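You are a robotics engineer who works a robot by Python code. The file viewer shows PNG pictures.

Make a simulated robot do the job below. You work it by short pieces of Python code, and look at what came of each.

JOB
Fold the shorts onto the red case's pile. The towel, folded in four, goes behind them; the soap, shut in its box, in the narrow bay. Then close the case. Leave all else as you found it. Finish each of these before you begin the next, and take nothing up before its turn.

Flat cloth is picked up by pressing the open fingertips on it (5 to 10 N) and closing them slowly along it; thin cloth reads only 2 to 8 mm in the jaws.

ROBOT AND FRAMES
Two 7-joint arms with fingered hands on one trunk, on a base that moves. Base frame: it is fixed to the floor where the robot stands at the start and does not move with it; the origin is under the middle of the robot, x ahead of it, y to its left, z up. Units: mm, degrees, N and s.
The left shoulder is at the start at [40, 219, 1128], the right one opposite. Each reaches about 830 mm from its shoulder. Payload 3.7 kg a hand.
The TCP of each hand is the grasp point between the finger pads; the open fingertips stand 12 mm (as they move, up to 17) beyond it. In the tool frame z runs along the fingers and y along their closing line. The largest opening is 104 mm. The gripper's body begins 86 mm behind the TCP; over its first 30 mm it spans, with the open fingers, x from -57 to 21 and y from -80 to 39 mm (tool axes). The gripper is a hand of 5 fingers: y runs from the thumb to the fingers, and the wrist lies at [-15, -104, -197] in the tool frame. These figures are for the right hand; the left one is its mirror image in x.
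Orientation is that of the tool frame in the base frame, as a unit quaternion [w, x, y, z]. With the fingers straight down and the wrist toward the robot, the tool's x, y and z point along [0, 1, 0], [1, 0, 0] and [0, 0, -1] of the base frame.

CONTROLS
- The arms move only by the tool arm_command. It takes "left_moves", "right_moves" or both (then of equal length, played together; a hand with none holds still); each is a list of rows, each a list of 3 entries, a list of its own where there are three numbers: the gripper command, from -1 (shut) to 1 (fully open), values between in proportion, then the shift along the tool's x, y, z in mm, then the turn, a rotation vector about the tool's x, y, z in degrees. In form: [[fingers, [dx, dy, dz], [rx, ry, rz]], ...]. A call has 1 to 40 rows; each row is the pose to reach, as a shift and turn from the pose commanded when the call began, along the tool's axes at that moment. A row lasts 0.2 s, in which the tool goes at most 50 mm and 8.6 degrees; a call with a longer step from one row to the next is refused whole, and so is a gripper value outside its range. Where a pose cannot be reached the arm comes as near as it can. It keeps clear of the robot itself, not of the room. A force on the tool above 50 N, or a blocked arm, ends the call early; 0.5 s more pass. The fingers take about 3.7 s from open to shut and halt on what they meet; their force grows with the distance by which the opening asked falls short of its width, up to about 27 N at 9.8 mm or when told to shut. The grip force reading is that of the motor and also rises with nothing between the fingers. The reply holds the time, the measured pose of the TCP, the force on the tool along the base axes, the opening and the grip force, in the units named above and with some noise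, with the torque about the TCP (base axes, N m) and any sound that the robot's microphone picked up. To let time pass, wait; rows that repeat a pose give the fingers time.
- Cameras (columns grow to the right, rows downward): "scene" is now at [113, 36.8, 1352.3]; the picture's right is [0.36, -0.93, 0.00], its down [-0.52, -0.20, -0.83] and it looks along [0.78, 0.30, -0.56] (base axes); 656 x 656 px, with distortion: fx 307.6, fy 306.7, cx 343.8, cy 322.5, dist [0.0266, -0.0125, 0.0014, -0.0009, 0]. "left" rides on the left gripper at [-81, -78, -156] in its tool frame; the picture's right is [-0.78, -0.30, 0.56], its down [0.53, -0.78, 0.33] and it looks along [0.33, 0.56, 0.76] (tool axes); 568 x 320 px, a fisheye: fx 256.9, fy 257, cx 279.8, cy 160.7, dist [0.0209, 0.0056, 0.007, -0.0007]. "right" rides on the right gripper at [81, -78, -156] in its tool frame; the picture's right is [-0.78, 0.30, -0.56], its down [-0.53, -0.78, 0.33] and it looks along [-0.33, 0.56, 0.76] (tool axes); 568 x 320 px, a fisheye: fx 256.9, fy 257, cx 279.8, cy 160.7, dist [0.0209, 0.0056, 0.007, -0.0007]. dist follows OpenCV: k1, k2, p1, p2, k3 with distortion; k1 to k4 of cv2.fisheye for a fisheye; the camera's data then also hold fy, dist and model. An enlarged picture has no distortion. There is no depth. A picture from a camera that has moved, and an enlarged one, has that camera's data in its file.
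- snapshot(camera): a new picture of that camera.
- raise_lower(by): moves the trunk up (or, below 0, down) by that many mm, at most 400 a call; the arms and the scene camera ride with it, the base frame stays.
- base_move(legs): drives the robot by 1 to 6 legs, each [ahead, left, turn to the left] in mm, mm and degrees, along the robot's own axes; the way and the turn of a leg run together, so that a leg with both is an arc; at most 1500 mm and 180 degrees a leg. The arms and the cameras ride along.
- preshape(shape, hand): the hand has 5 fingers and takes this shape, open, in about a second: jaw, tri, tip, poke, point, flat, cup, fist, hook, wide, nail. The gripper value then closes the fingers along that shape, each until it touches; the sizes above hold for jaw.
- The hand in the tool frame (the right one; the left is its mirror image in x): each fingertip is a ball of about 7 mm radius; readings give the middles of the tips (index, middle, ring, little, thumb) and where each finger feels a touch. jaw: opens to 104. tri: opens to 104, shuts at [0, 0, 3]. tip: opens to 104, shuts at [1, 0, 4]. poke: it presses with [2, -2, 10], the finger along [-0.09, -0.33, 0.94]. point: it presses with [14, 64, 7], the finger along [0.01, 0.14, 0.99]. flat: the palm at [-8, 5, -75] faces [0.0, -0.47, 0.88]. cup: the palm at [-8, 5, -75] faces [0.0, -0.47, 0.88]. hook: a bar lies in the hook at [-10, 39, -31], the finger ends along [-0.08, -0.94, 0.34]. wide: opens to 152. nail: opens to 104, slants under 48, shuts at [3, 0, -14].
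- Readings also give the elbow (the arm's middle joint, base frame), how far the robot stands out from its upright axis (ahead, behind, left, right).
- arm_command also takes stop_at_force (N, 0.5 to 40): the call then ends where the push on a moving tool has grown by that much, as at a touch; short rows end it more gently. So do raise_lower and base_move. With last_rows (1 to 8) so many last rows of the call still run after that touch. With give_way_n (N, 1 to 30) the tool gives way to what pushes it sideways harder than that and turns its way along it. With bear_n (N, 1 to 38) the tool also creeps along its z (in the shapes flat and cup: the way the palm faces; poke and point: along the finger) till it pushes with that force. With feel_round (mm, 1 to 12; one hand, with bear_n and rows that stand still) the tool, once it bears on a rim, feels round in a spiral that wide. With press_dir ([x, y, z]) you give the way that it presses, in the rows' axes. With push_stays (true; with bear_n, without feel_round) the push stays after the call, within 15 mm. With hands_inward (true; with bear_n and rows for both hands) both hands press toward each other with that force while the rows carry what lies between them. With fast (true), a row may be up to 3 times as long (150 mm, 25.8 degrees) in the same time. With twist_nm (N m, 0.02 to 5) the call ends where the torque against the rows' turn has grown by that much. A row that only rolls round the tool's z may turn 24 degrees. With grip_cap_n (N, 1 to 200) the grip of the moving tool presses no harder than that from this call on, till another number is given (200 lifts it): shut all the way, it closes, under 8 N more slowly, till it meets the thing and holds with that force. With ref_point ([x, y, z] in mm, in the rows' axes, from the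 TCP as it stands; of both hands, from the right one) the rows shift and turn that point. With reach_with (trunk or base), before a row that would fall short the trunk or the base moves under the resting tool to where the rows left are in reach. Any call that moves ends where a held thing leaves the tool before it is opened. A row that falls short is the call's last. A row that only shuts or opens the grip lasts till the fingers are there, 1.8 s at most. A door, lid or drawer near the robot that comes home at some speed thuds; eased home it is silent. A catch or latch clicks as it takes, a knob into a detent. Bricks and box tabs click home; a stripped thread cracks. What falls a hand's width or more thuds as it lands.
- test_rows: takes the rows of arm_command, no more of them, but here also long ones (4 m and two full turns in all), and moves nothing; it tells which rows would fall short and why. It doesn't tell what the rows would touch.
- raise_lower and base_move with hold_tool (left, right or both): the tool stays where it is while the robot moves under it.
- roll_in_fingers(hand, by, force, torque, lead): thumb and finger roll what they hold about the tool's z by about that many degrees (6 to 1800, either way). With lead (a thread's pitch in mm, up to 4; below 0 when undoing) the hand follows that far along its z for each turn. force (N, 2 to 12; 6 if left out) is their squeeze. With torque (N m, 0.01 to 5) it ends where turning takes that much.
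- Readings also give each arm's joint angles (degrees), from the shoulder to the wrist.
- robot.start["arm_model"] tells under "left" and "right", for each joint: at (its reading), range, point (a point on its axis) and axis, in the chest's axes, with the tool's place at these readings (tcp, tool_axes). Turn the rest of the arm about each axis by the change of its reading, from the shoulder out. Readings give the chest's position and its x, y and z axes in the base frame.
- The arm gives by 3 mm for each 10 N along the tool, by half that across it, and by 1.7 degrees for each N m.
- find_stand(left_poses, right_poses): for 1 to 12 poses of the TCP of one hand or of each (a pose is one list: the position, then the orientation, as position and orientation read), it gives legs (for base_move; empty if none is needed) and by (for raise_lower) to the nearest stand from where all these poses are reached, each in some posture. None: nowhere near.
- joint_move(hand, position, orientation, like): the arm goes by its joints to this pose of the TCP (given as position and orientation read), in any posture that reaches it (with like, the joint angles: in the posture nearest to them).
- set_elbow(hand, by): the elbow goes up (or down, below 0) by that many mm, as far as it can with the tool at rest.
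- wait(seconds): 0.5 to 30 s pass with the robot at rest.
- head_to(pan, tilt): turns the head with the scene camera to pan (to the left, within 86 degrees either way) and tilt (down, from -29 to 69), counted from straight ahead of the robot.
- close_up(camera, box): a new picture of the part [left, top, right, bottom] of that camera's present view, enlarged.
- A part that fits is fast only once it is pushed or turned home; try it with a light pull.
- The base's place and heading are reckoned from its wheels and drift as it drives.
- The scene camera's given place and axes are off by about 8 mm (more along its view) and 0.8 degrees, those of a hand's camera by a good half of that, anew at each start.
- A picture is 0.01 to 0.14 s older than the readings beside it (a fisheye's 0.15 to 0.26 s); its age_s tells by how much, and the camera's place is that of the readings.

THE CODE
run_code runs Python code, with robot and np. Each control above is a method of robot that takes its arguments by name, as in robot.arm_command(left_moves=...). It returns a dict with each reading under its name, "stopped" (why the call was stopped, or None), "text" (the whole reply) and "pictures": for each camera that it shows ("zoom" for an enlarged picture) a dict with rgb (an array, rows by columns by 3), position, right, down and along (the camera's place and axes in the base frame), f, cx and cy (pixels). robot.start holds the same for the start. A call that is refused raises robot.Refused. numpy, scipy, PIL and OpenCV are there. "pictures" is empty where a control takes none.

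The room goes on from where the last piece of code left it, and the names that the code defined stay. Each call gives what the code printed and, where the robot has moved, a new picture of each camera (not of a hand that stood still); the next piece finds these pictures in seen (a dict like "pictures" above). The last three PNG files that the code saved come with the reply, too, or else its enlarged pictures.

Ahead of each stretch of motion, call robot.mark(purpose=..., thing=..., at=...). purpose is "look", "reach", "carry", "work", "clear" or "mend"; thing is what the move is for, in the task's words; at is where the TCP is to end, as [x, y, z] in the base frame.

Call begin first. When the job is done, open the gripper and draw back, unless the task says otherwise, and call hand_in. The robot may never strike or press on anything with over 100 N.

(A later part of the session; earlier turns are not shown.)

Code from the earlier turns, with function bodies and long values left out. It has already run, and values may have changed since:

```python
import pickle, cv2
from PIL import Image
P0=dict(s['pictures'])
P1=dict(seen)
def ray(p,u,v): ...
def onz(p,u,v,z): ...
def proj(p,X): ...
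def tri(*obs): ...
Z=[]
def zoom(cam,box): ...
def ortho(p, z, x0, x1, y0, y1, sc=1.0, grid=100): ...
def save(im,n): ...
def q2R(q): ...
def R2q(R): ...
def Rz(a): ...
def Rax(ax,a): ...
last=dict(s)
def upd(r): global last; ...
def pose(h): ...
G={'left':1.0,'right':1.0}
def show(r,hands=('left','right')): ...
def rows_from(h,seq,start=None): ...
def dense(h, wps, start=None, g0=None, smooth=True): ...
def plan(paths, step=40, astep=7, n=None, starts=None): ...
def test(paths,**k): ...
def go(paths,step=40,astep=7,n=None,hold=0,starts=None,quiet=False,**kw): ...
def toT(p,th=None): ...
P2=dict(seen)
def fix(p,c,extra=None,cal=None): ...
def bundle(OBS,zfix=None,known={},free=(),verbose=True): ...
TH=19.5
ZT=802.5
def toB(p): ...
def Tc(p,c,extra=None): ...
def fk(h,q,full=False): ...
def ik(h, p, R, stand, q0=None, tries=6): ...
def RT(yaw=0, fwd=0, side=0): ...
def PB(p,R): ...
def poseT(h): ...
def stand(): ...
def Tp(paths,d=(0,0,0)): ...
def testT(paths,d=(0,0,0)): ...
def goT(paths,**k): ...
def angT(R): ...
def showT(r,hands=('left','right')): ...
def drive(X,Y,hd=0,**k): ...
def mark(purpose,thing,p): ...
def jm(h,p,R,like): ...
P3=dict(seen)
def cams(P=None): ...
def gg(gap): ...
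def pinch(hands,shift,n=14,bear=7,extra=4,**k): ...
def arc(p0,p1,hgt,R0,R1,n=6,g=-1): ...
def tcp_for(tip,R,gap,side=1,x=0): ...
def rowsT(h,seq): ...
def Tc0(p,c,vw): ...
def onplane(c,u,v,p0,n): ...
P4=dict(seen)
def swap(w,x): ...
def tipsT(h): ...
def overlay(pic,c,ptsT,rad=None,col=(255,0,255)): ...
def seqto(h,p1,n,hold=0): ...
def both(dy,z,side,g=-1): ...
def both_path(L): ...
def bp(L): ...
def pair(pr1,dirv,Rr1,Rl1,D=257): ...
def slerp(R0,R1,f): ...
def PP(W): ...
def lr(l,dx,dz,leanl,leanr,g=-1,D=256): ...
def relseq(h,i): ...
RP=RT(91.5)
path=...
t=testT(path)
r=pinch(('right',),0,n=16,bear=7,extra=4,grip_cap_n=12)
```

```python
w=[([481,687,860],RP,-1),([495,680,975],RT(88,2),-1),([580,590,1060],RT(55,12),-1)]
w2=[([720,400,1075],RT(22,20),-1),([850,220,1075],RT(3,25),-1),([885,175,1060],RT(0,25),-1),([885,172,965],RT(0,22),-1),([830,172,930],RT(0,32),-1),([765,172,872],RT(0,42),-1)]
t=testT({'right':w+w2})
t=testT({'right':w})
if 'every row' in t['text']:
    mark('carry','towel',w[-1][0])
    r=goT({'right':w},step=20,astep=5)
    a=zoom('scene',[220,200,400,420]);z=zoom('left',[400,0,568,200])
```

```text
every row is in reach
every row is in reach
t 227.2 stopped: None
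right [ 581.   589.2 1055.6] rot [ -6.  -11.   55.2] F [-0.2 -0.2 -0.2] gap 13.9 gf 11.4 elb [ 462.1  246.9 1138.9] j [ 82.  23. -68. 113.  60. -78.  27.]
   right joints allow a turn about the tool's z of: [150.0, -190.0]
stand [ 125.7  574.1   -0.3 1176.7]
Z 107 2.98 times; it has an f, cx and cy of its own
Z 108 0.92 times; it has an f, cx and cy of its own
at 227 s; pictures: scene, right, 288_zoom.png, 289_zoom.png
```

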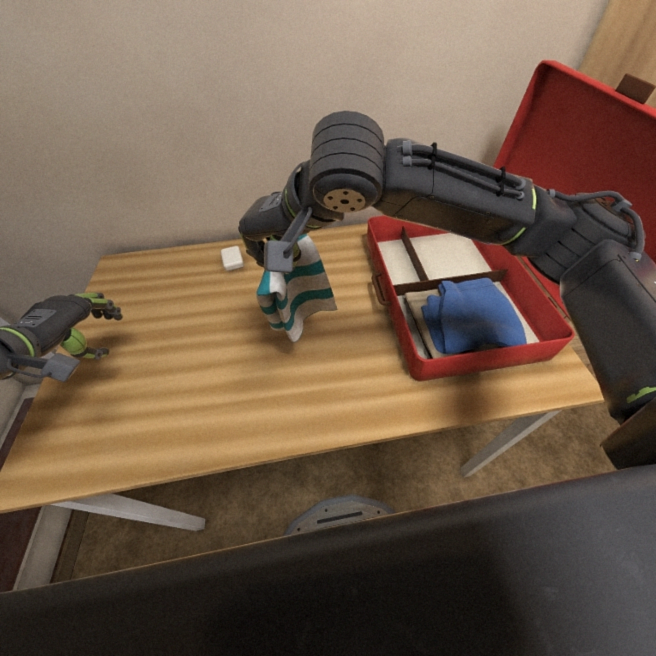

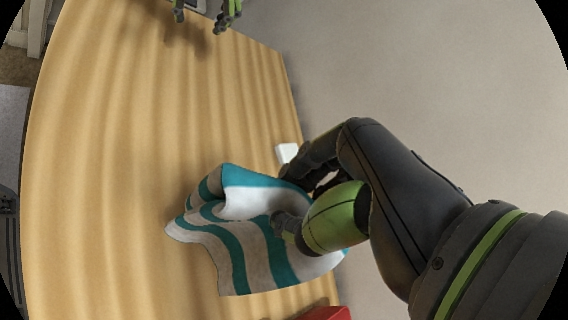

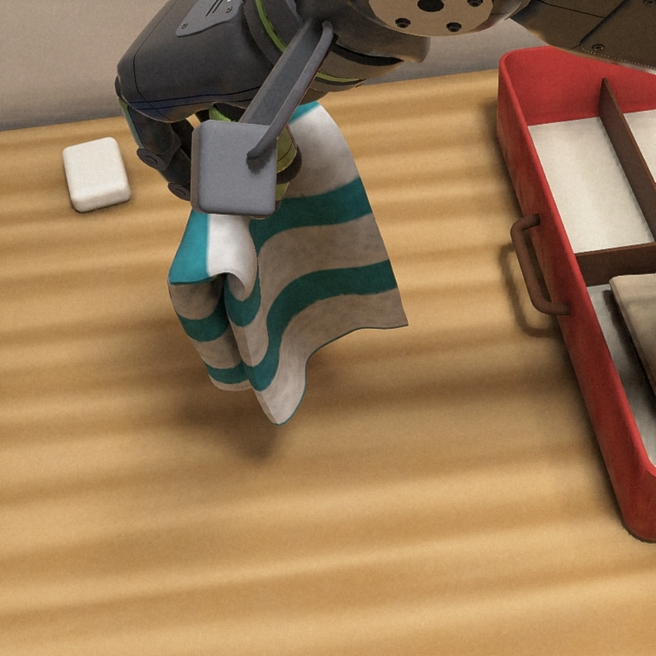

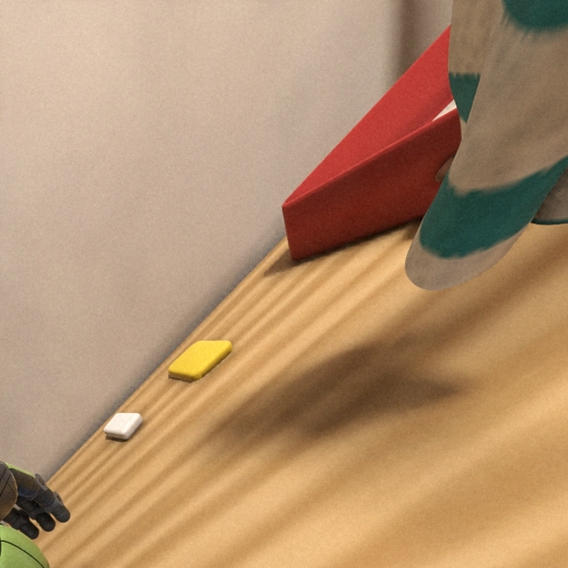

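```python
mark('carry','towel',[656,635,1056])
drive(200,618,0);showT(last)
w=[([760,440,1075],RT(28,12),-1),([850,270,1075],RT(8,12),-1),([880,190,1065],RT(2,12),-1)]
w2=[([885,172,965],RT(0,14),-1),([830,172,930],RT(0,30),-1),([765,172,872],RT(0,42),-1)]
t=testT({'right':w+w2})
t=testT({'right':w+[([960,172,1060],RT(0,25),-1),([960,172,1010],RT(0,28),-1)]})
```

```text
drive None [ 201.5  616.3    0.3 1176.7]
t 229.0 stopped: None
left [685.6 964.7 934. ] rot [  1.7 -20.  -11.8] F [ 0.   0.6 -0.4] gap 51.5 gf 0.0 elb [ 258.8 1153.7 1168. ] j [ 50.  90. -68. 126.  28. -31.  58.]
right [ 658.7  638.8 1054.3] rot [ -5.9 -10.5  55.1] F [ 0.2 -0.1  0. ] gap 14.0 gf 12.6 elb [ 529.   268.5 1141.1] j [ 82.  28. -66. 120.  61. -79.  30.]
stand [ 201.5  616.3    0.3 1176.7]
every row is in reach
every row is in reach
at 229 s; pictures: scene, right, left
```

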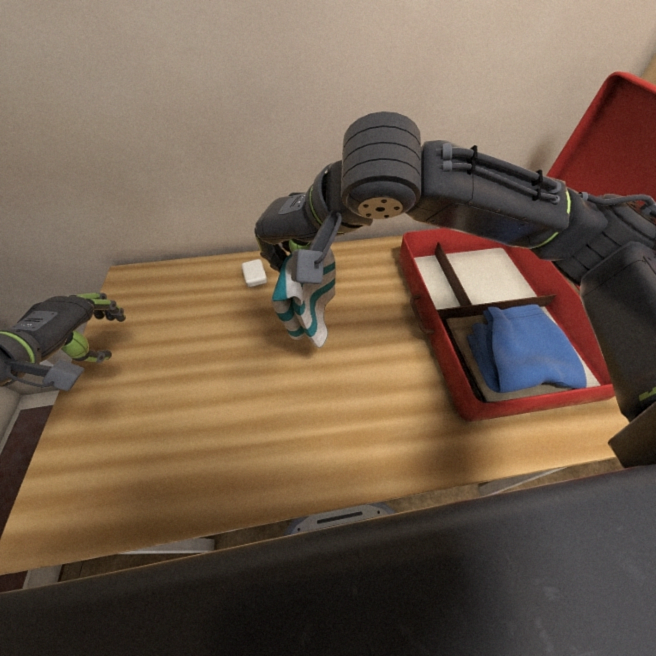

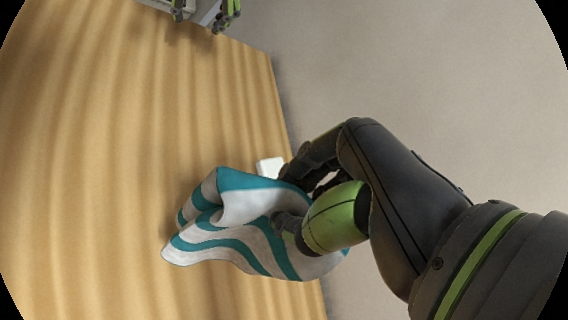

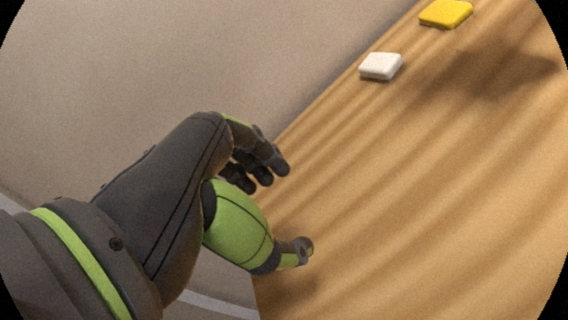

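```python
w=[([760,450,1075],RT(30,12),-1),([865,260,1075],RT(5,10),-1)]
mark('carry','towel',w[-1][0])
r=goT({'right':w},step=30,astep=5)
r=upd(robot.head_to(pan=-26,tilt=46))
```

```text
t 233.0 stopped: None
right [ 862.6  256.4 1075. ] rot [ -0.2 -10.4   4.9] F [-0.3 -0.4 -0.1] gap 12.9 gf 11.4 elb [ 437.1  149.8 1147.8] j [ 79.  55. -56.  81.  64. -67.  17.]
   right joints allow a turn about the tool's z of: [110.0, -50.0]
stand [ 201.2  616.     0.3 1176.8]
at 234 s; pictures: scene, right, left
```

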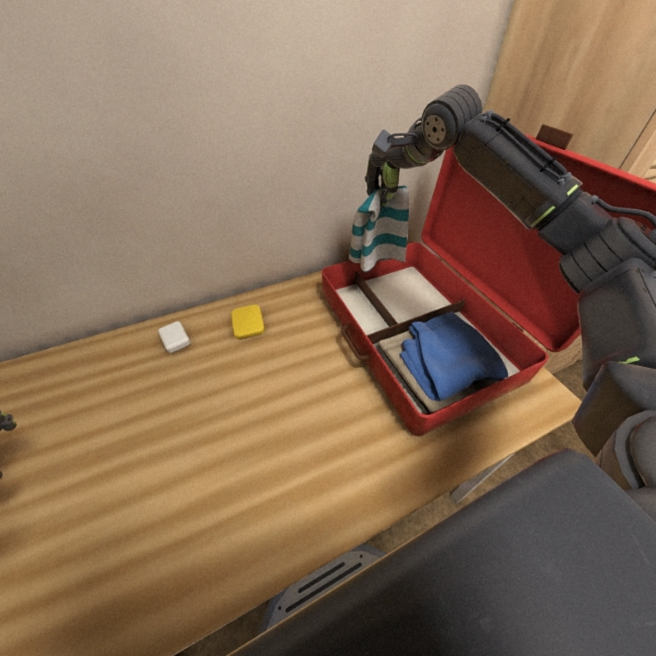

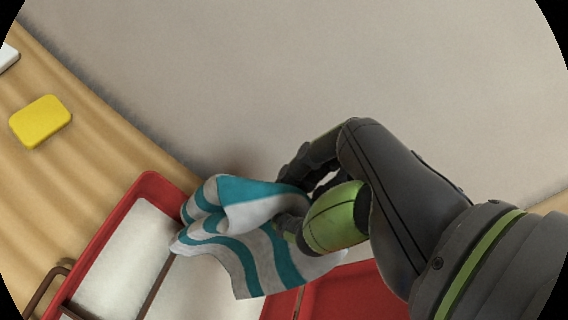

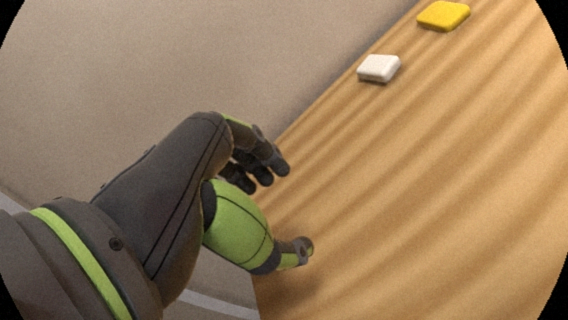

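```python
K=cams();a=zoom('scene',[310,170,480,350]);z=zoom('right',[110,130,370,320]);A=Tc(a,'scene');B=Tc(z,'right')
save(a['rgb'],'z1.png');save(z['rgb'],'z2.png')
save(np.hstack([ortho(K['scene'],846,640,1000,30,400,1.6,grid=50),ortho(K['right'],846,640,1000,30,400,1.6,grid=50)]),'o1.png')
```

```text
Z 109 3.65 times; it has an f, cx and cy of its own
Z 110 1.69 times; it has an f, cx and cy of its own
at 235 s; pictures: z1.png, z2.png, o1.png
```

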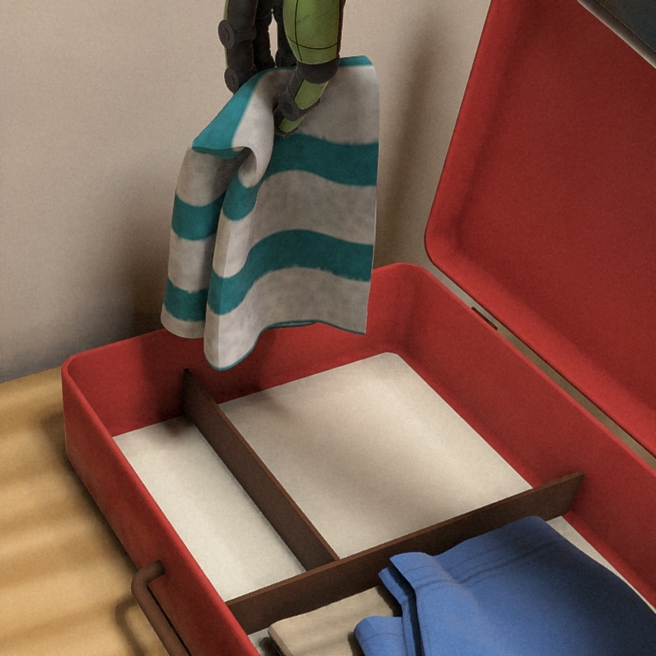

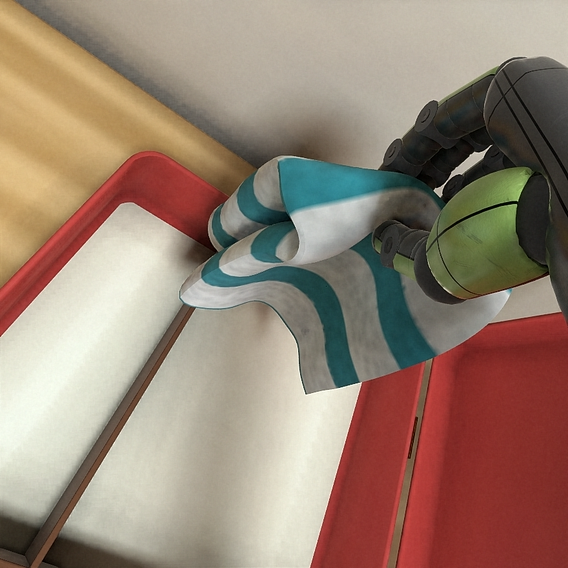

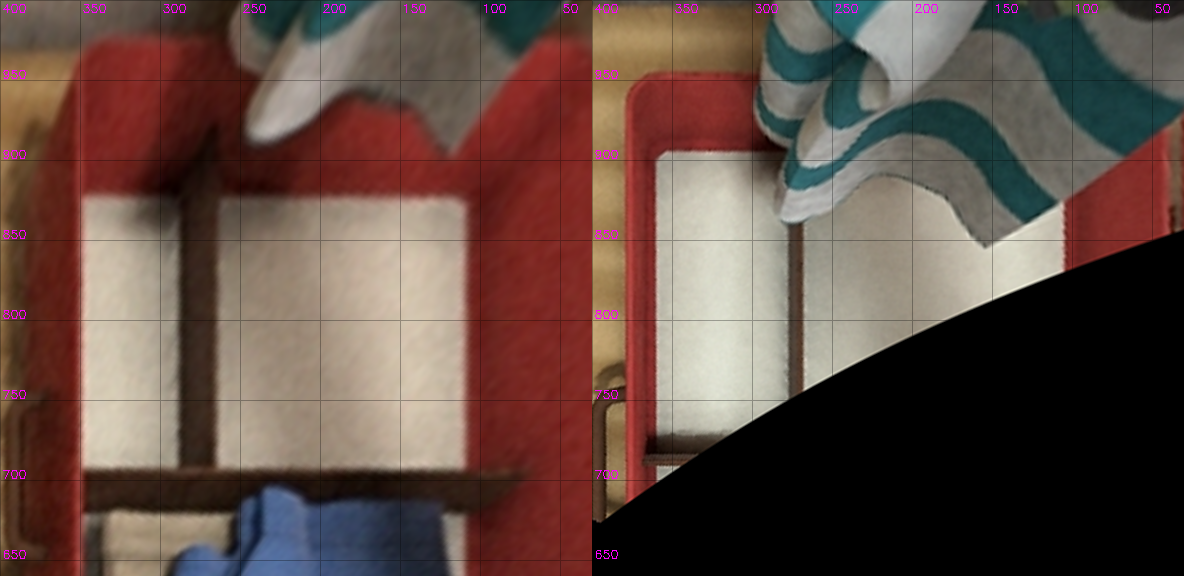

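```python
p,R=poseT('right')
for nm,o in dict(foldcorner=[(A,215,371),(B,183,303)],opencorner=[(A,366,333),(B,305,393)],mid=[(A,285,326),(B,268,304)],backfold=[(A,168,332),(B,213,245)],ridgeL=[(A,193,148),(B,280,160)],ridgeR=[(A,372,60),(B,510,292)]).items():
    X,e=tri(*o);print(nm,X,e,X-p)
print('junction',tri((A,340,559),(B,30,563)),'floor far left',tri((A,113,436),(B,122,204)),'rim far left',tri((A,64,366),(B,135,153)),'hinge',tri((A,484,318),(B,413,436)))
print('floor far right',onz(A,392,352,808),'divider right top',onz(A,583,472,846))
```

```text
foldcorner [840.8 286.6 909.2] [0.5, 0.5] [ -21.5   30.3 -165.1]
opencorner [825.2 184.  917.3] [3.8, 3.8] [ -37.1  -72.3 -157. ]
mid [860.4 230.9 915.6] [7.3, 7.3] [  -1.9  -25.4 -158.7]
backfold [883.  295.3 914.3] [5.4, 5.4] [  20.7   39.  -160. ]
ridgeL [ 857.8  304.4 1064.3] [2.7, 2.7] [ -4.5  48.1 -10. ]
ridgeR [ 854.2  190.2 1091.8] [2.2, 2.2] [ -8.1 -66.1  17.5]
junction (array([711.5, 266.5, 841.7]), [5.1, 5.1]) floor far left (array([894.2, 350.2, 838.9]), [11.4, 11.4]) rim far left (array([915.3, 369.2, 890.3]), [3.5, 3.5]) hinge (array([847. ,  55.7, 875.2]), [3.0, 3.0])
floor far right [911.3  77.9 808. ] divider right top [703.6  68.4 846. ]
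at 235 s; pictures: none, as the robot has not moved
```

```python
w=[([882,195,1058],RT(7,10),-1),([890,186,1015],RT(8,11),-1),([906,185,974],RT(8,12),-1)]
w2=[([878,185,961],RT(7,19),-1),([838,184,938],RT(6,29),-1),([798,184,905],RT(5,38),-1),([770,184,872],RT(4,44),-1)]
t=testT({'right':w+w2})
if 'every row' in t['text']:
    mark('carry','towel',w2[-1][0])
    r=goT({'right':w+w2[:2]},step=15,astep=4)
    a=zoom('scene',[330,220,490,360]);z=zoom('right',[110,100,370,320])
```

```text
every row is in reach
t 239.5 stopped: None
right [837.  183.1 939. ] rot [ -1.2 -28.6   6. ] F [ 0.3 -0.6  0.3] gap 13.2 gf 11.8 elb [ 338.2  107.3 1091. ] j [ 43.  69. -48.  88.  52. -22.  22.]
   right joints allow a turn about the tool's z of: [170.0, 0.0]
stand [ 201.2  616.     0.3 1176.7]
Z 111 4.12 times; it has an f, cx and cy of its own
Z 112 1.69 times; it has an f, cx and cy of its own
at 240 s; pictures: scene, right, 302_zoom.png, 303_zoom.png
```

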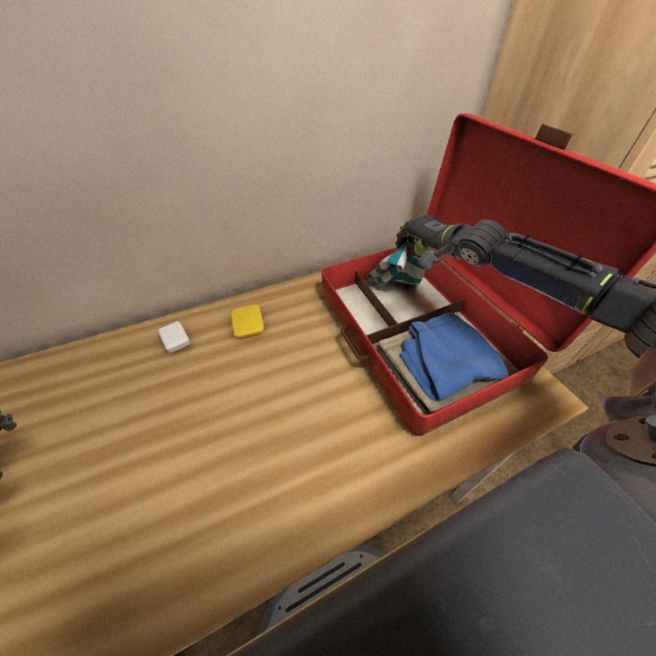

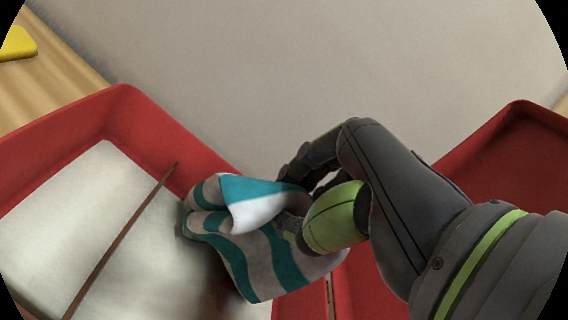

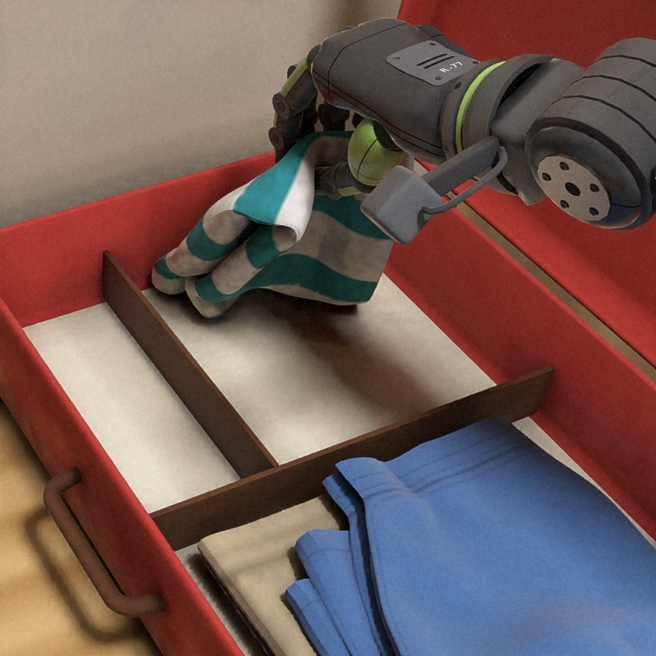

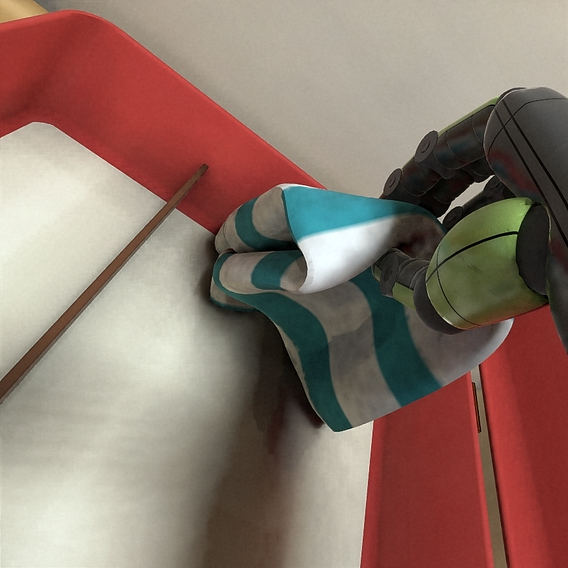

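```python
w=[([800,184,906],RT(5,38),-1),([768,184,870],RT(3,44),-1)]
r=goT({'right':w},step=12,astep=3)
a=zoom('scene',[330,220,490,360]);z=zoom('right',[110,100,370,320])
save(a['rgb'],'z1.png');save(z['rgb'],'z2.png');save(ortho(Tc(a,'scene'),825,640,1000,30,400,1.6,grid=50),'o1.png')
```

```text
t 242.4 stopped: None
right [769.  184.4 870.2] rot [ -1.6 -44.4   2.9] F [ 0.6 -1.3  0.6] gap 13.4 gf 11.8 elb [243.3 153.6 971.9] j [-5. 51. -1. 96. 11. -6. 37.]
   right joints allow a turn about the tool's z of: [90.0, -270.0]
stand [ 201.2  616.     0.3 1176.7]
Z 113 4.12 times; it has an f, cx and cy of its own
Z 114 1.69 times; it has an f, cx and cy of its own
at 242 s; pictures: scene, right, z1.png, z2.png, o1.png
```

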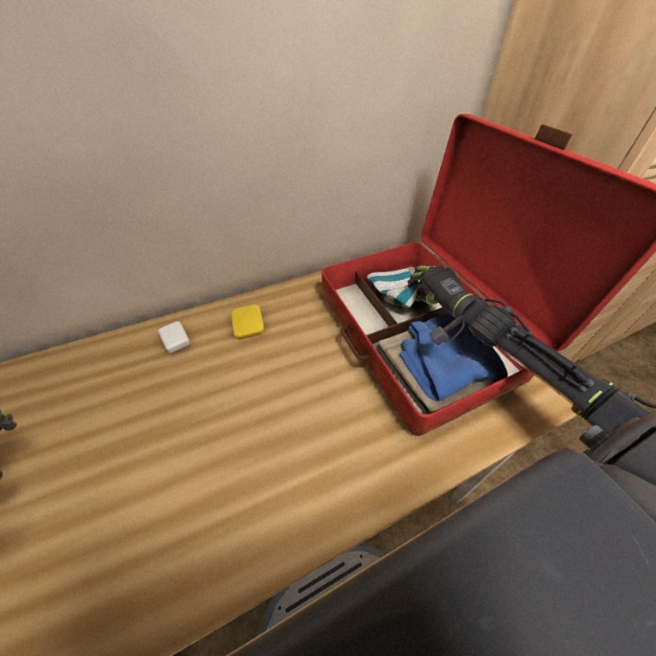

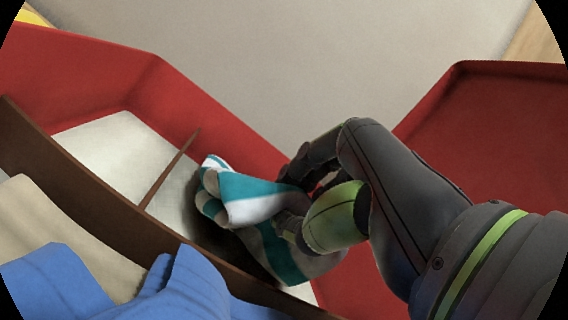

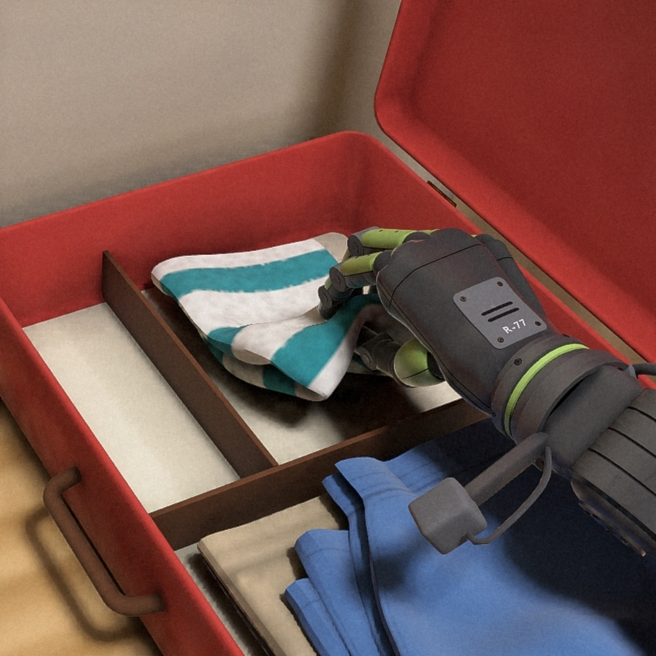

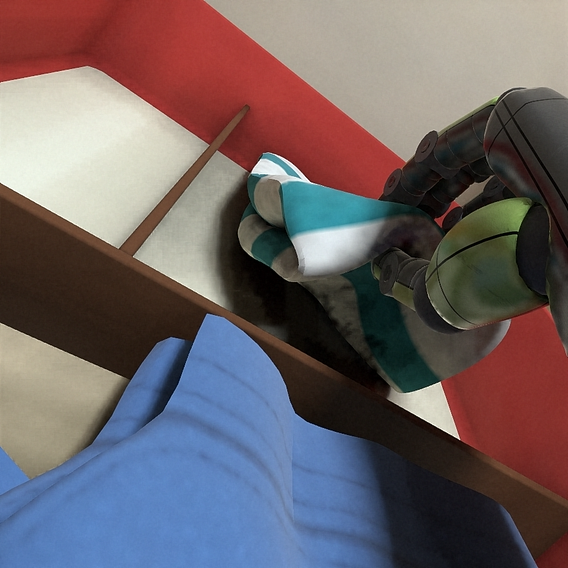

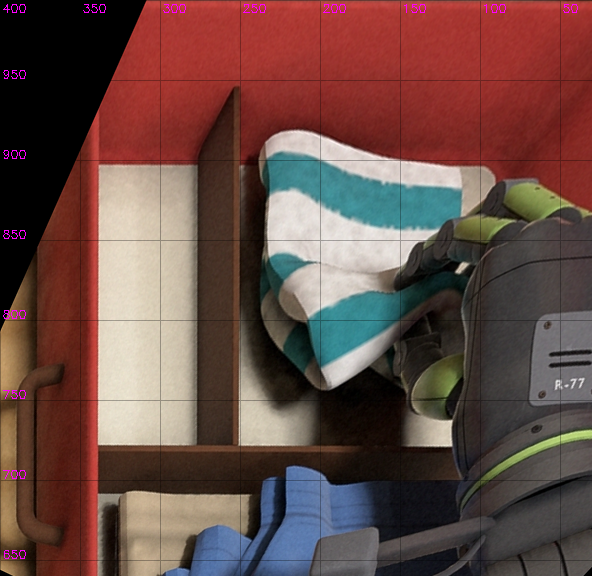

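```python
mark('carry','towel',[757,184,868])
r=goT({'right':[([757,184,868],RT(3,44),-1)]},step=5)
Rq=RT(3,44)
w=[([755,184,871],Rq,gg(30)),([733,184,888],Rq,gg(44)),([708,186,912],RT(3,42),gg(50)),([715,215,965],RT(3,25),gg(55))]
t=testT({'right':w})
def release(h,w,step=11,n0=5,**k):
    p,R=poseT(h)
    seq=[(p+(np.array(w[0][0])-p)*(i+1)/n0,w[0][1],w[0][2]) for i in range(n0)]
    G[h]=w[0][2];sq=plan(Tp({h:w[1:]}),step=step,astep=4,starts={h:(toB(w[0][0]),Rz(TH)@w[0][1])})
    r=upd(robot.arm_command(**{h+'_moves':rowsT(h,seq)+rows_from(h,sq[h])},**k));G[h]=w[-1][2];showT(r,(h,));return r
if 'every row' in t['text']:
    mark('clear','towel',w[-1][0])
    r=release('right',w)
    a=zoom('scene',[330,220,490,360]);z=zoom('right',[130,100,330,300])
    save(a['rgb'],'z1.png');save(z['rgb'],'z2.png');save(ortho(Tc(a,'scene'),825,640,1000,30,400,1.6,grid=50),'o1.png')
```

```text
t 243.3 stopped: None
right [757.5 184.2 867.6] rot [ -1.  -44.    2.8] F [ 0.7 -1.2  0.6] gap 13.4 gf 12.0 elb [232.  152.3 973. ] j [-8. 51.  1. 97. 11. -6. 38.]
   right joints allow a turn about the tool's z of: [90.0, -270.0]
stand [ 201.2  616.     0.3 1176.7]
every row is in reach
t 248.1 stopped: None
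right [714.  214.4 963.6] rot [ -1.1 -24.9   2.5] F [ 0.1 -0.5  0.5] gap 54.1 gf 0.0 elb [ 236.9   91.1 1093.1] j [-17.  75.  13. 119.  40. -38.  39.]
   right joints allow a turn about the tool's z of: [90.0, -10.0]
stand [ 201.2  616.     0.3 1176.7]
Z 115 4.12 times; it has an f, cx and cy of its own
Z 116 2.33 times; it has an f, cx and cy of its own
at 248 s; pictures: scene, right, z1.png, z2.png, o1.png
```

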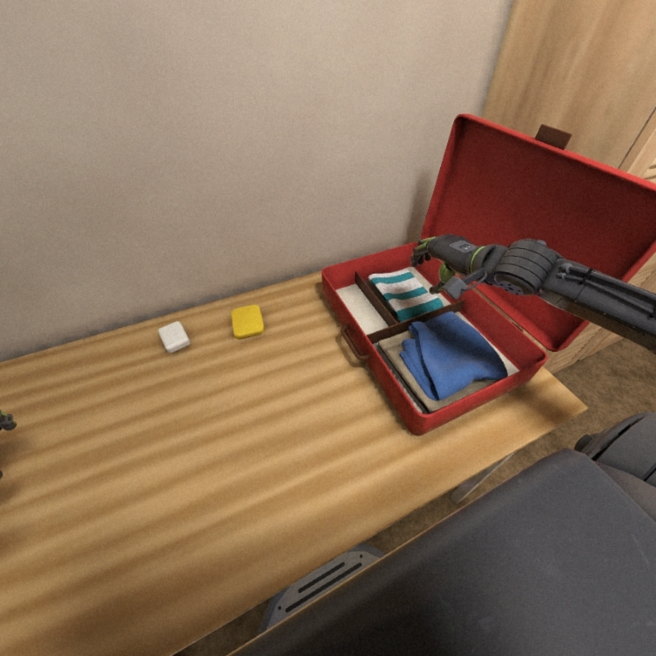

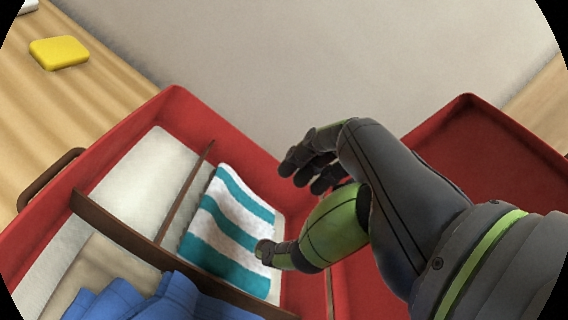

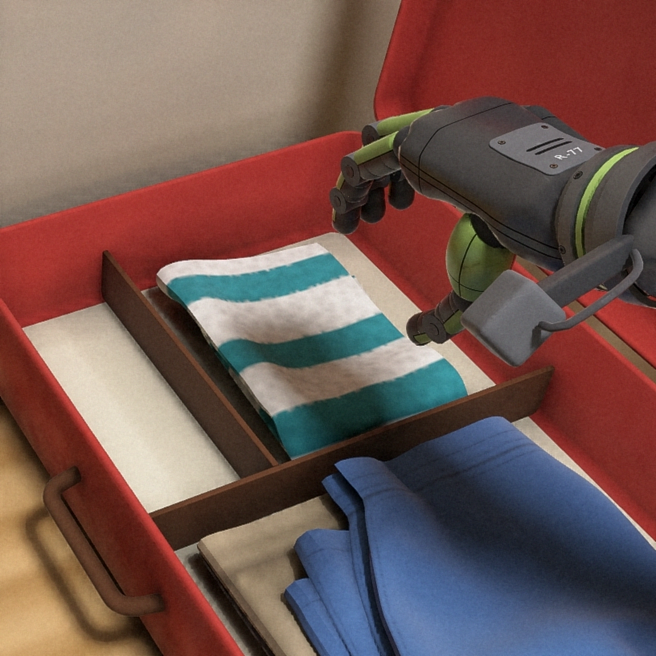

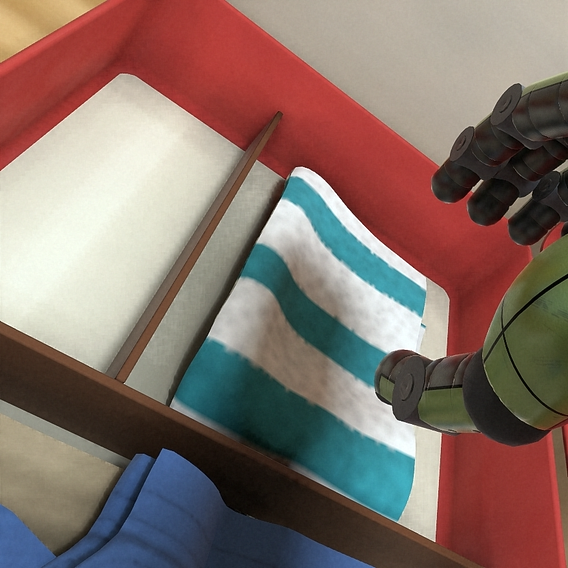

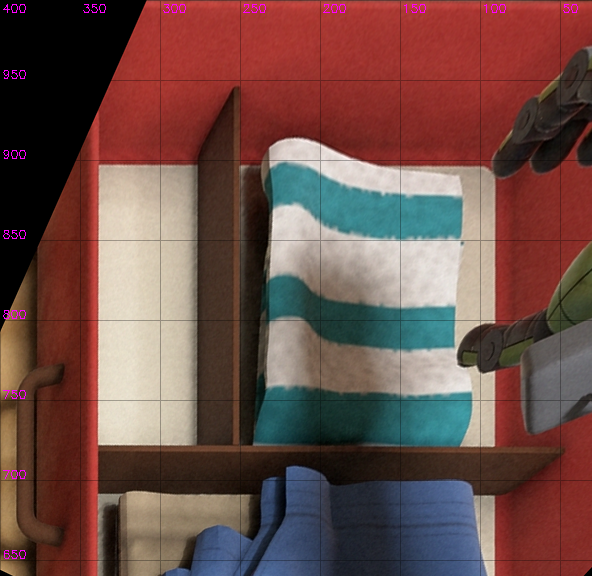

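```python
a=zoom('scene',[362,262,452,332]);z=zoom('right',[170,150,300,310]);A=Tc(a,'scene');B=Tc(z,'right')
save((255*(a['rgb']/255.)**0.7).astype(np.uint8),'z1.png');save((255*(z['rgb']/255.)**0.7).astype(np.uint8),'z2.png')
A0=Tc(Z[115],'scene');B0=Tc(Z[116],'right')
print('top far right',tri((A0,320,243),(B0,426,280)),'lower far right',tri((A0,354,277),(B0,425,326)),'far left',tri((A0,165,263),(B0,298,168)),'stripe2 left',tri((A0,222,343),(B0,256,245)))
```

```text
Z 117 7.31 times; it has an f, cx and cy of its own
Z 118 2.99 times; it has an f, cx and cy of its own
top far right (array([876.2, 122.6, 834. ]), [2.9, 2.9]) lower far right (array([840.2, 117.7, 830. ]), [1.9, 1.9]) far left (array([887.6, 238.5, 845.4]), [4.8, 4.8]) stripe2 left (array([803.9, 243.8, 848.6]), [2.2, 2.2])
at 248 s; pictures: z1.png, z2.png
```

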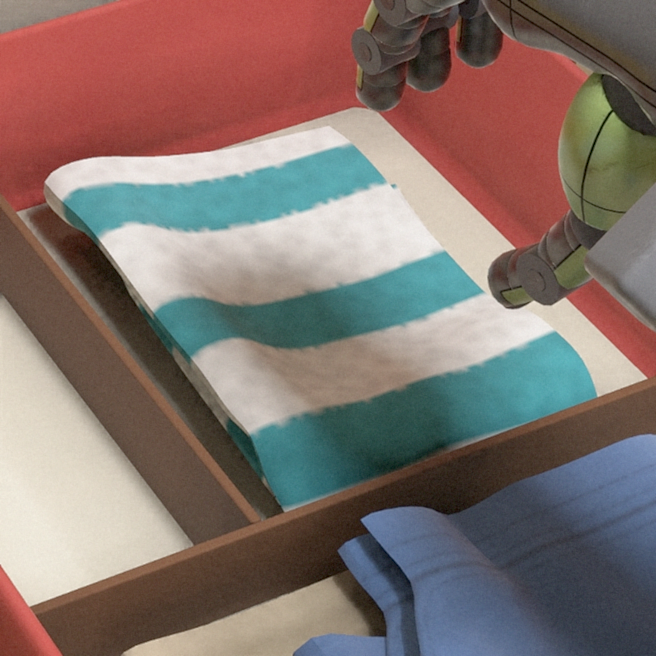

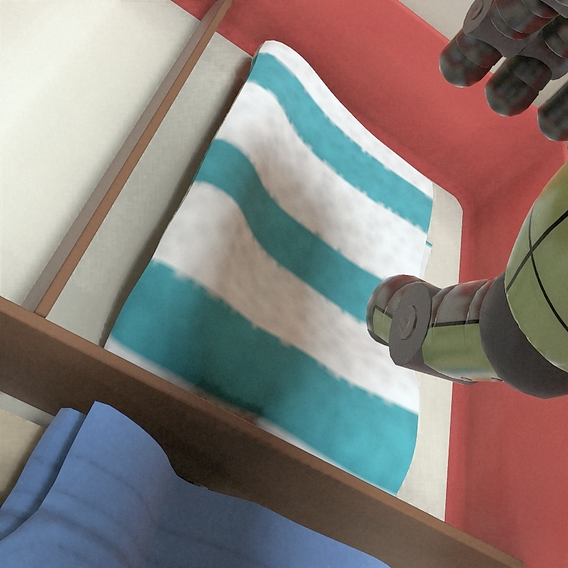

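```python
R0=RT(0,0)
w=[([780,224,930],RT(1,10),gg(80)),([808,226,880],R0,gg(92)),([808,226,858],R0,gg(92))]
w3=[([810,224,900],R0,gg(92)),([900,190,1000],RT(0,14),gg(92)),([945,180,1040],RT(0,20),gg(92))]
t=testT({'right':w+[([808,226,835],R0,0)]+w3})
if 'every row' in t['text']:
    mark('work','towel',[808,226,838])
    r=goT({'right':w},step=18,astep=4)
    r=upd(robot.arm_command(right_moves=seqto('right',[808,226,842],4,5),bear_n=5));showT(r,('right',))
    mark('look','soap box',w3[-1][0])
    r=goT({'right':w3},step=25,astep=4)
    a=zoom('scene',[362,262,452,332]);z=zoom('right',[60,120,330,320])
```

```text
every row is in reach
t 251.3 stopped: None
right [808.6 227.1 859.8] rot [0.3 0.1 0.5] F [-0.8 -0.   0.3] gap 91.1 gf 0.1 elb [ 392.4  158.2 1030.9] j [ 42.  51. -34.  81.  51. -62.  15.]
   right joints allow a turn about the tool's z of: [110.0, -60.0]
stand [ 201.2  616.     0.3 1176.6]
t 253.6 stopped: None
right [808.4 226.1 832.6] rot [0.3 0.1 0.3] F [-0.3  0.5  3.6] gap 93.1 gf 0.1 elb [ 389.9  163.3 1021. ] j [ 40.  50. -34.  79.  50. -58.  14.]
   left_mean force: [0.0, 0.45, -0.73]
   right_mean force: [-0.33, 0.17, 2.5]
   right joints allow a turn about the tool's z of: [110.0, -60.0]
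stand [ 201.2  616.     0.3 1176.5]
t 256.8 stopped: None
right [ 943.5  179.3 1037. ] rot [  0.1 -19.9  -0.1] F [-0.2 -0.5  0.6] gap 93.9 gf 0.1 elb [ 475.6  198.6 1097. ] j [ 68.  41. -30.  55.  51. -55.  -4.]
   right joints allow a turn about the tool's z of: [70.0, -20.0]
stand [ 201.2  616.     0.3 1176.4]
Z 119 7.31 times; it has an f, cx and cy of its own
Z 120 1.43 times; it has an f, cx and cy of its own
at 257 s; pictures: scene, right, 321_zoom.png, 322_zoom.png
```

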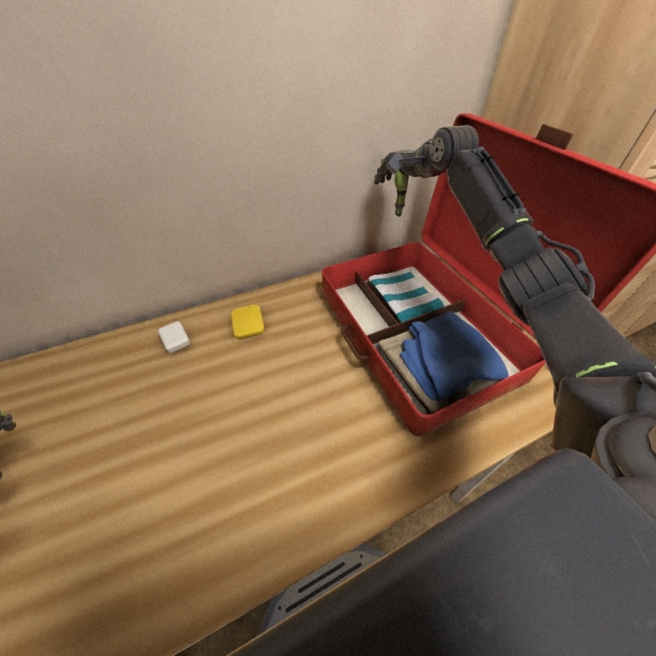

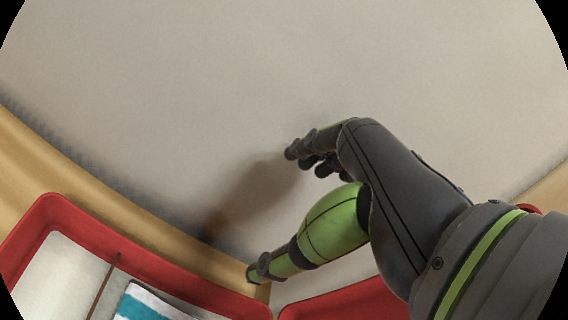

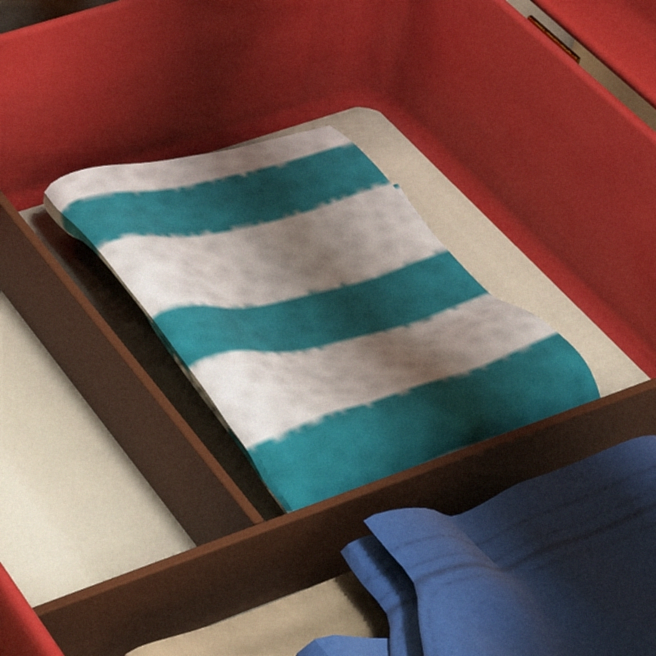

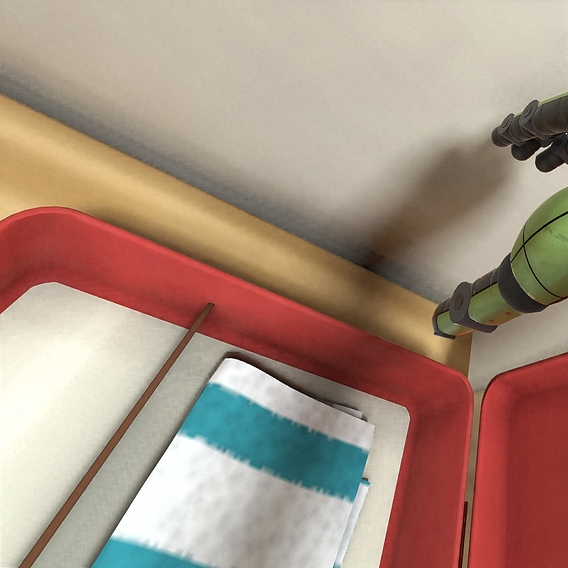

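```python
import glob,os
fs=sorted(glob.glob('*.png'));print(len(fs),fs[:12],os.getcwd())
def yblobs(im):
    h=cv2.cvtColor(im,cv2.COLOR_RGB2HSV)
    m=((h[...,0]>=21)&(h[...,0]<=31)&(h[...,1]>165)&(h[...,2]>60)).astype(np.uint8)
    n,lab,st,c=cv2.connectedComponentsWithStats(m)
    return [(int(c[i,0]),int(c[i,1]),int(st[i,4])) for i in range(1,n) if st[i,4]>=12]
for f in fs:
    if f[0].isdigit() and 'zoom' not in f:
        b=yblobs(np.array(Image.open(f).convert('RGB')))
        if len(b)>1: print(f,b[:6])
```

```text
5 ['o1.png', 'o2.png', 'z1.png', 'z2.png', 'z3.png'] /workdir/runs/start0
at 257 s; pictures: none, as the robot has not moved
```

```python
for nm,P in dict(P0=P0,P1=P1,P2=P2,P3=P3,P4=P4).items():
    for c,p in P.items(): print(nm,c,yblobs(p['rgb'])[:6])
for i,z in enumerate(Z):
    b=[x for x in yblobs(z['rgb']) if x[2]>60]
    if len(b)>1: print(i,b[:5])
z=zoom('left',[345,40,415,100]);z=zoom('left',[405,0,480,50]);z=zoom('scene',[140,290,280,370])
```

```text
P0 scene [(172, 319, 424)]
P0 right []
P0 left []
P1 scene [(360, 258, 295)]
P1 right []
P1 left []
P2 scene [(447, 225, 569)]
P2 right [(247, 87, 487)]
P2 left [(467, 1, 69)]
P3 scene []
P3 right [(368, 246, 24)]
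P3 left []
P4 scene []
P4 right [(366, 313, 330)]
P4 left [(341, 19, 808)]
68 [(269, 101, 876), (217, 125, 374)]
71 [(137, 252, 65), (154, 271, 305), (49, 304, 1758), (75, 271, 355), (25, 267, 79)]
78 [(125, 77, 5306), (114, 121, 82), (86, 124, 72)]
85 [(301, 334, 76), (237, 392, 338), (175, 426, 150)]
Z 121 6.13 times; it has an f, cx and cy of its own
Z 122 3.84 times; it has an f, cx and cy of its own
Z 123 4.75 times; it has an f, cx and cy of its own
at 257 s; pictures: 324_zoom.png, 325_zoom.png, 326_zoom.png
```

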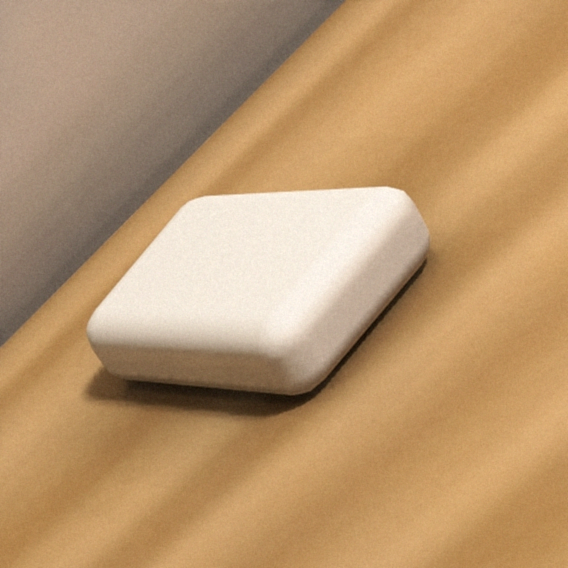

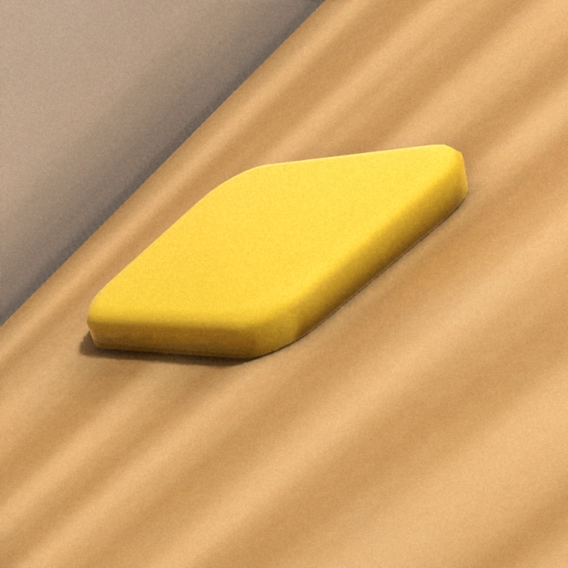

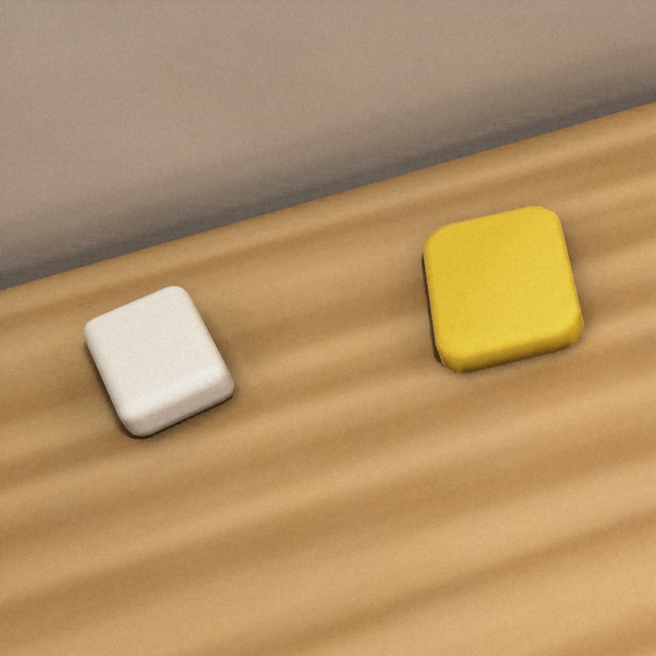

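```python
w=[([840,260,1030],RT(5,18),gg(80)),([690,400,990],RT(12,18),gg(80))]
t=testT({'right':w})
mark('clear','towel',w[-1][0])
r=goT({'right':w},step=38)
mark('look','soap box',w[-1][0])
r=upd(robot.head_to(pan=-85,tilt=22))
```

```text
every row is in reach
t 259.6 stopped: None
right [690.1 401.1 989.4] rot [ -2.1 -18.   12. ] F [-0.1 -0.6  0.6] gap 81.8 gf 0.1 elb [ 361.5  140.5 1031.9] j [ 35.  56. -31. 135.  33. -77.  42.]
   right joints allow a turn about the tool's z of: [50.0, -220.0]
stand [ 201.2  616.     0.3 1175.9]
at 261 s; pictures: scene, right
```

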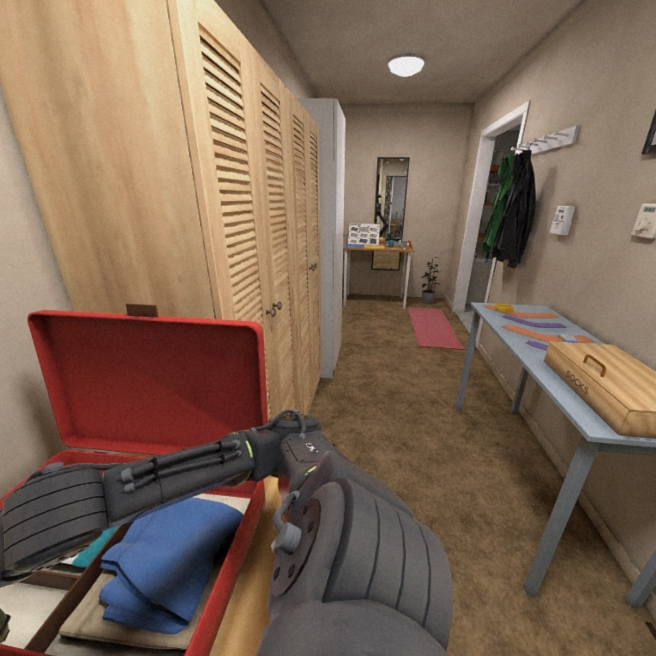

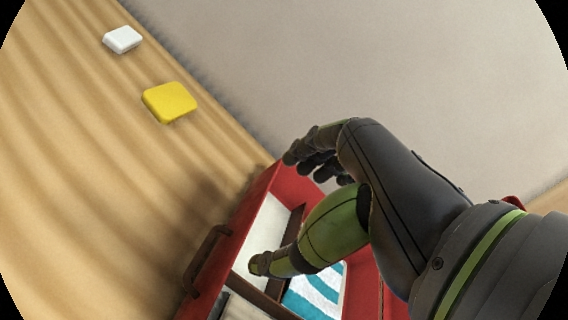

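```python
P5=dict(seen)
a=zoom('scene',[475,280,545,340]);a2=zoom('scene',[340,205,425,275]);a3=zoom('scene',[450,280,656,480])
```

```text
Z 124 9.51 times; it has an f, cx and cy of its own
Z 125 7.73 times; it has an f, cx and cy of its own
Z 126 3.22 times; it has an f, cx and cy of its own
at 261 s; pictures: 331_zoom.png, 332_zoom.png, 333_zoom.png
```

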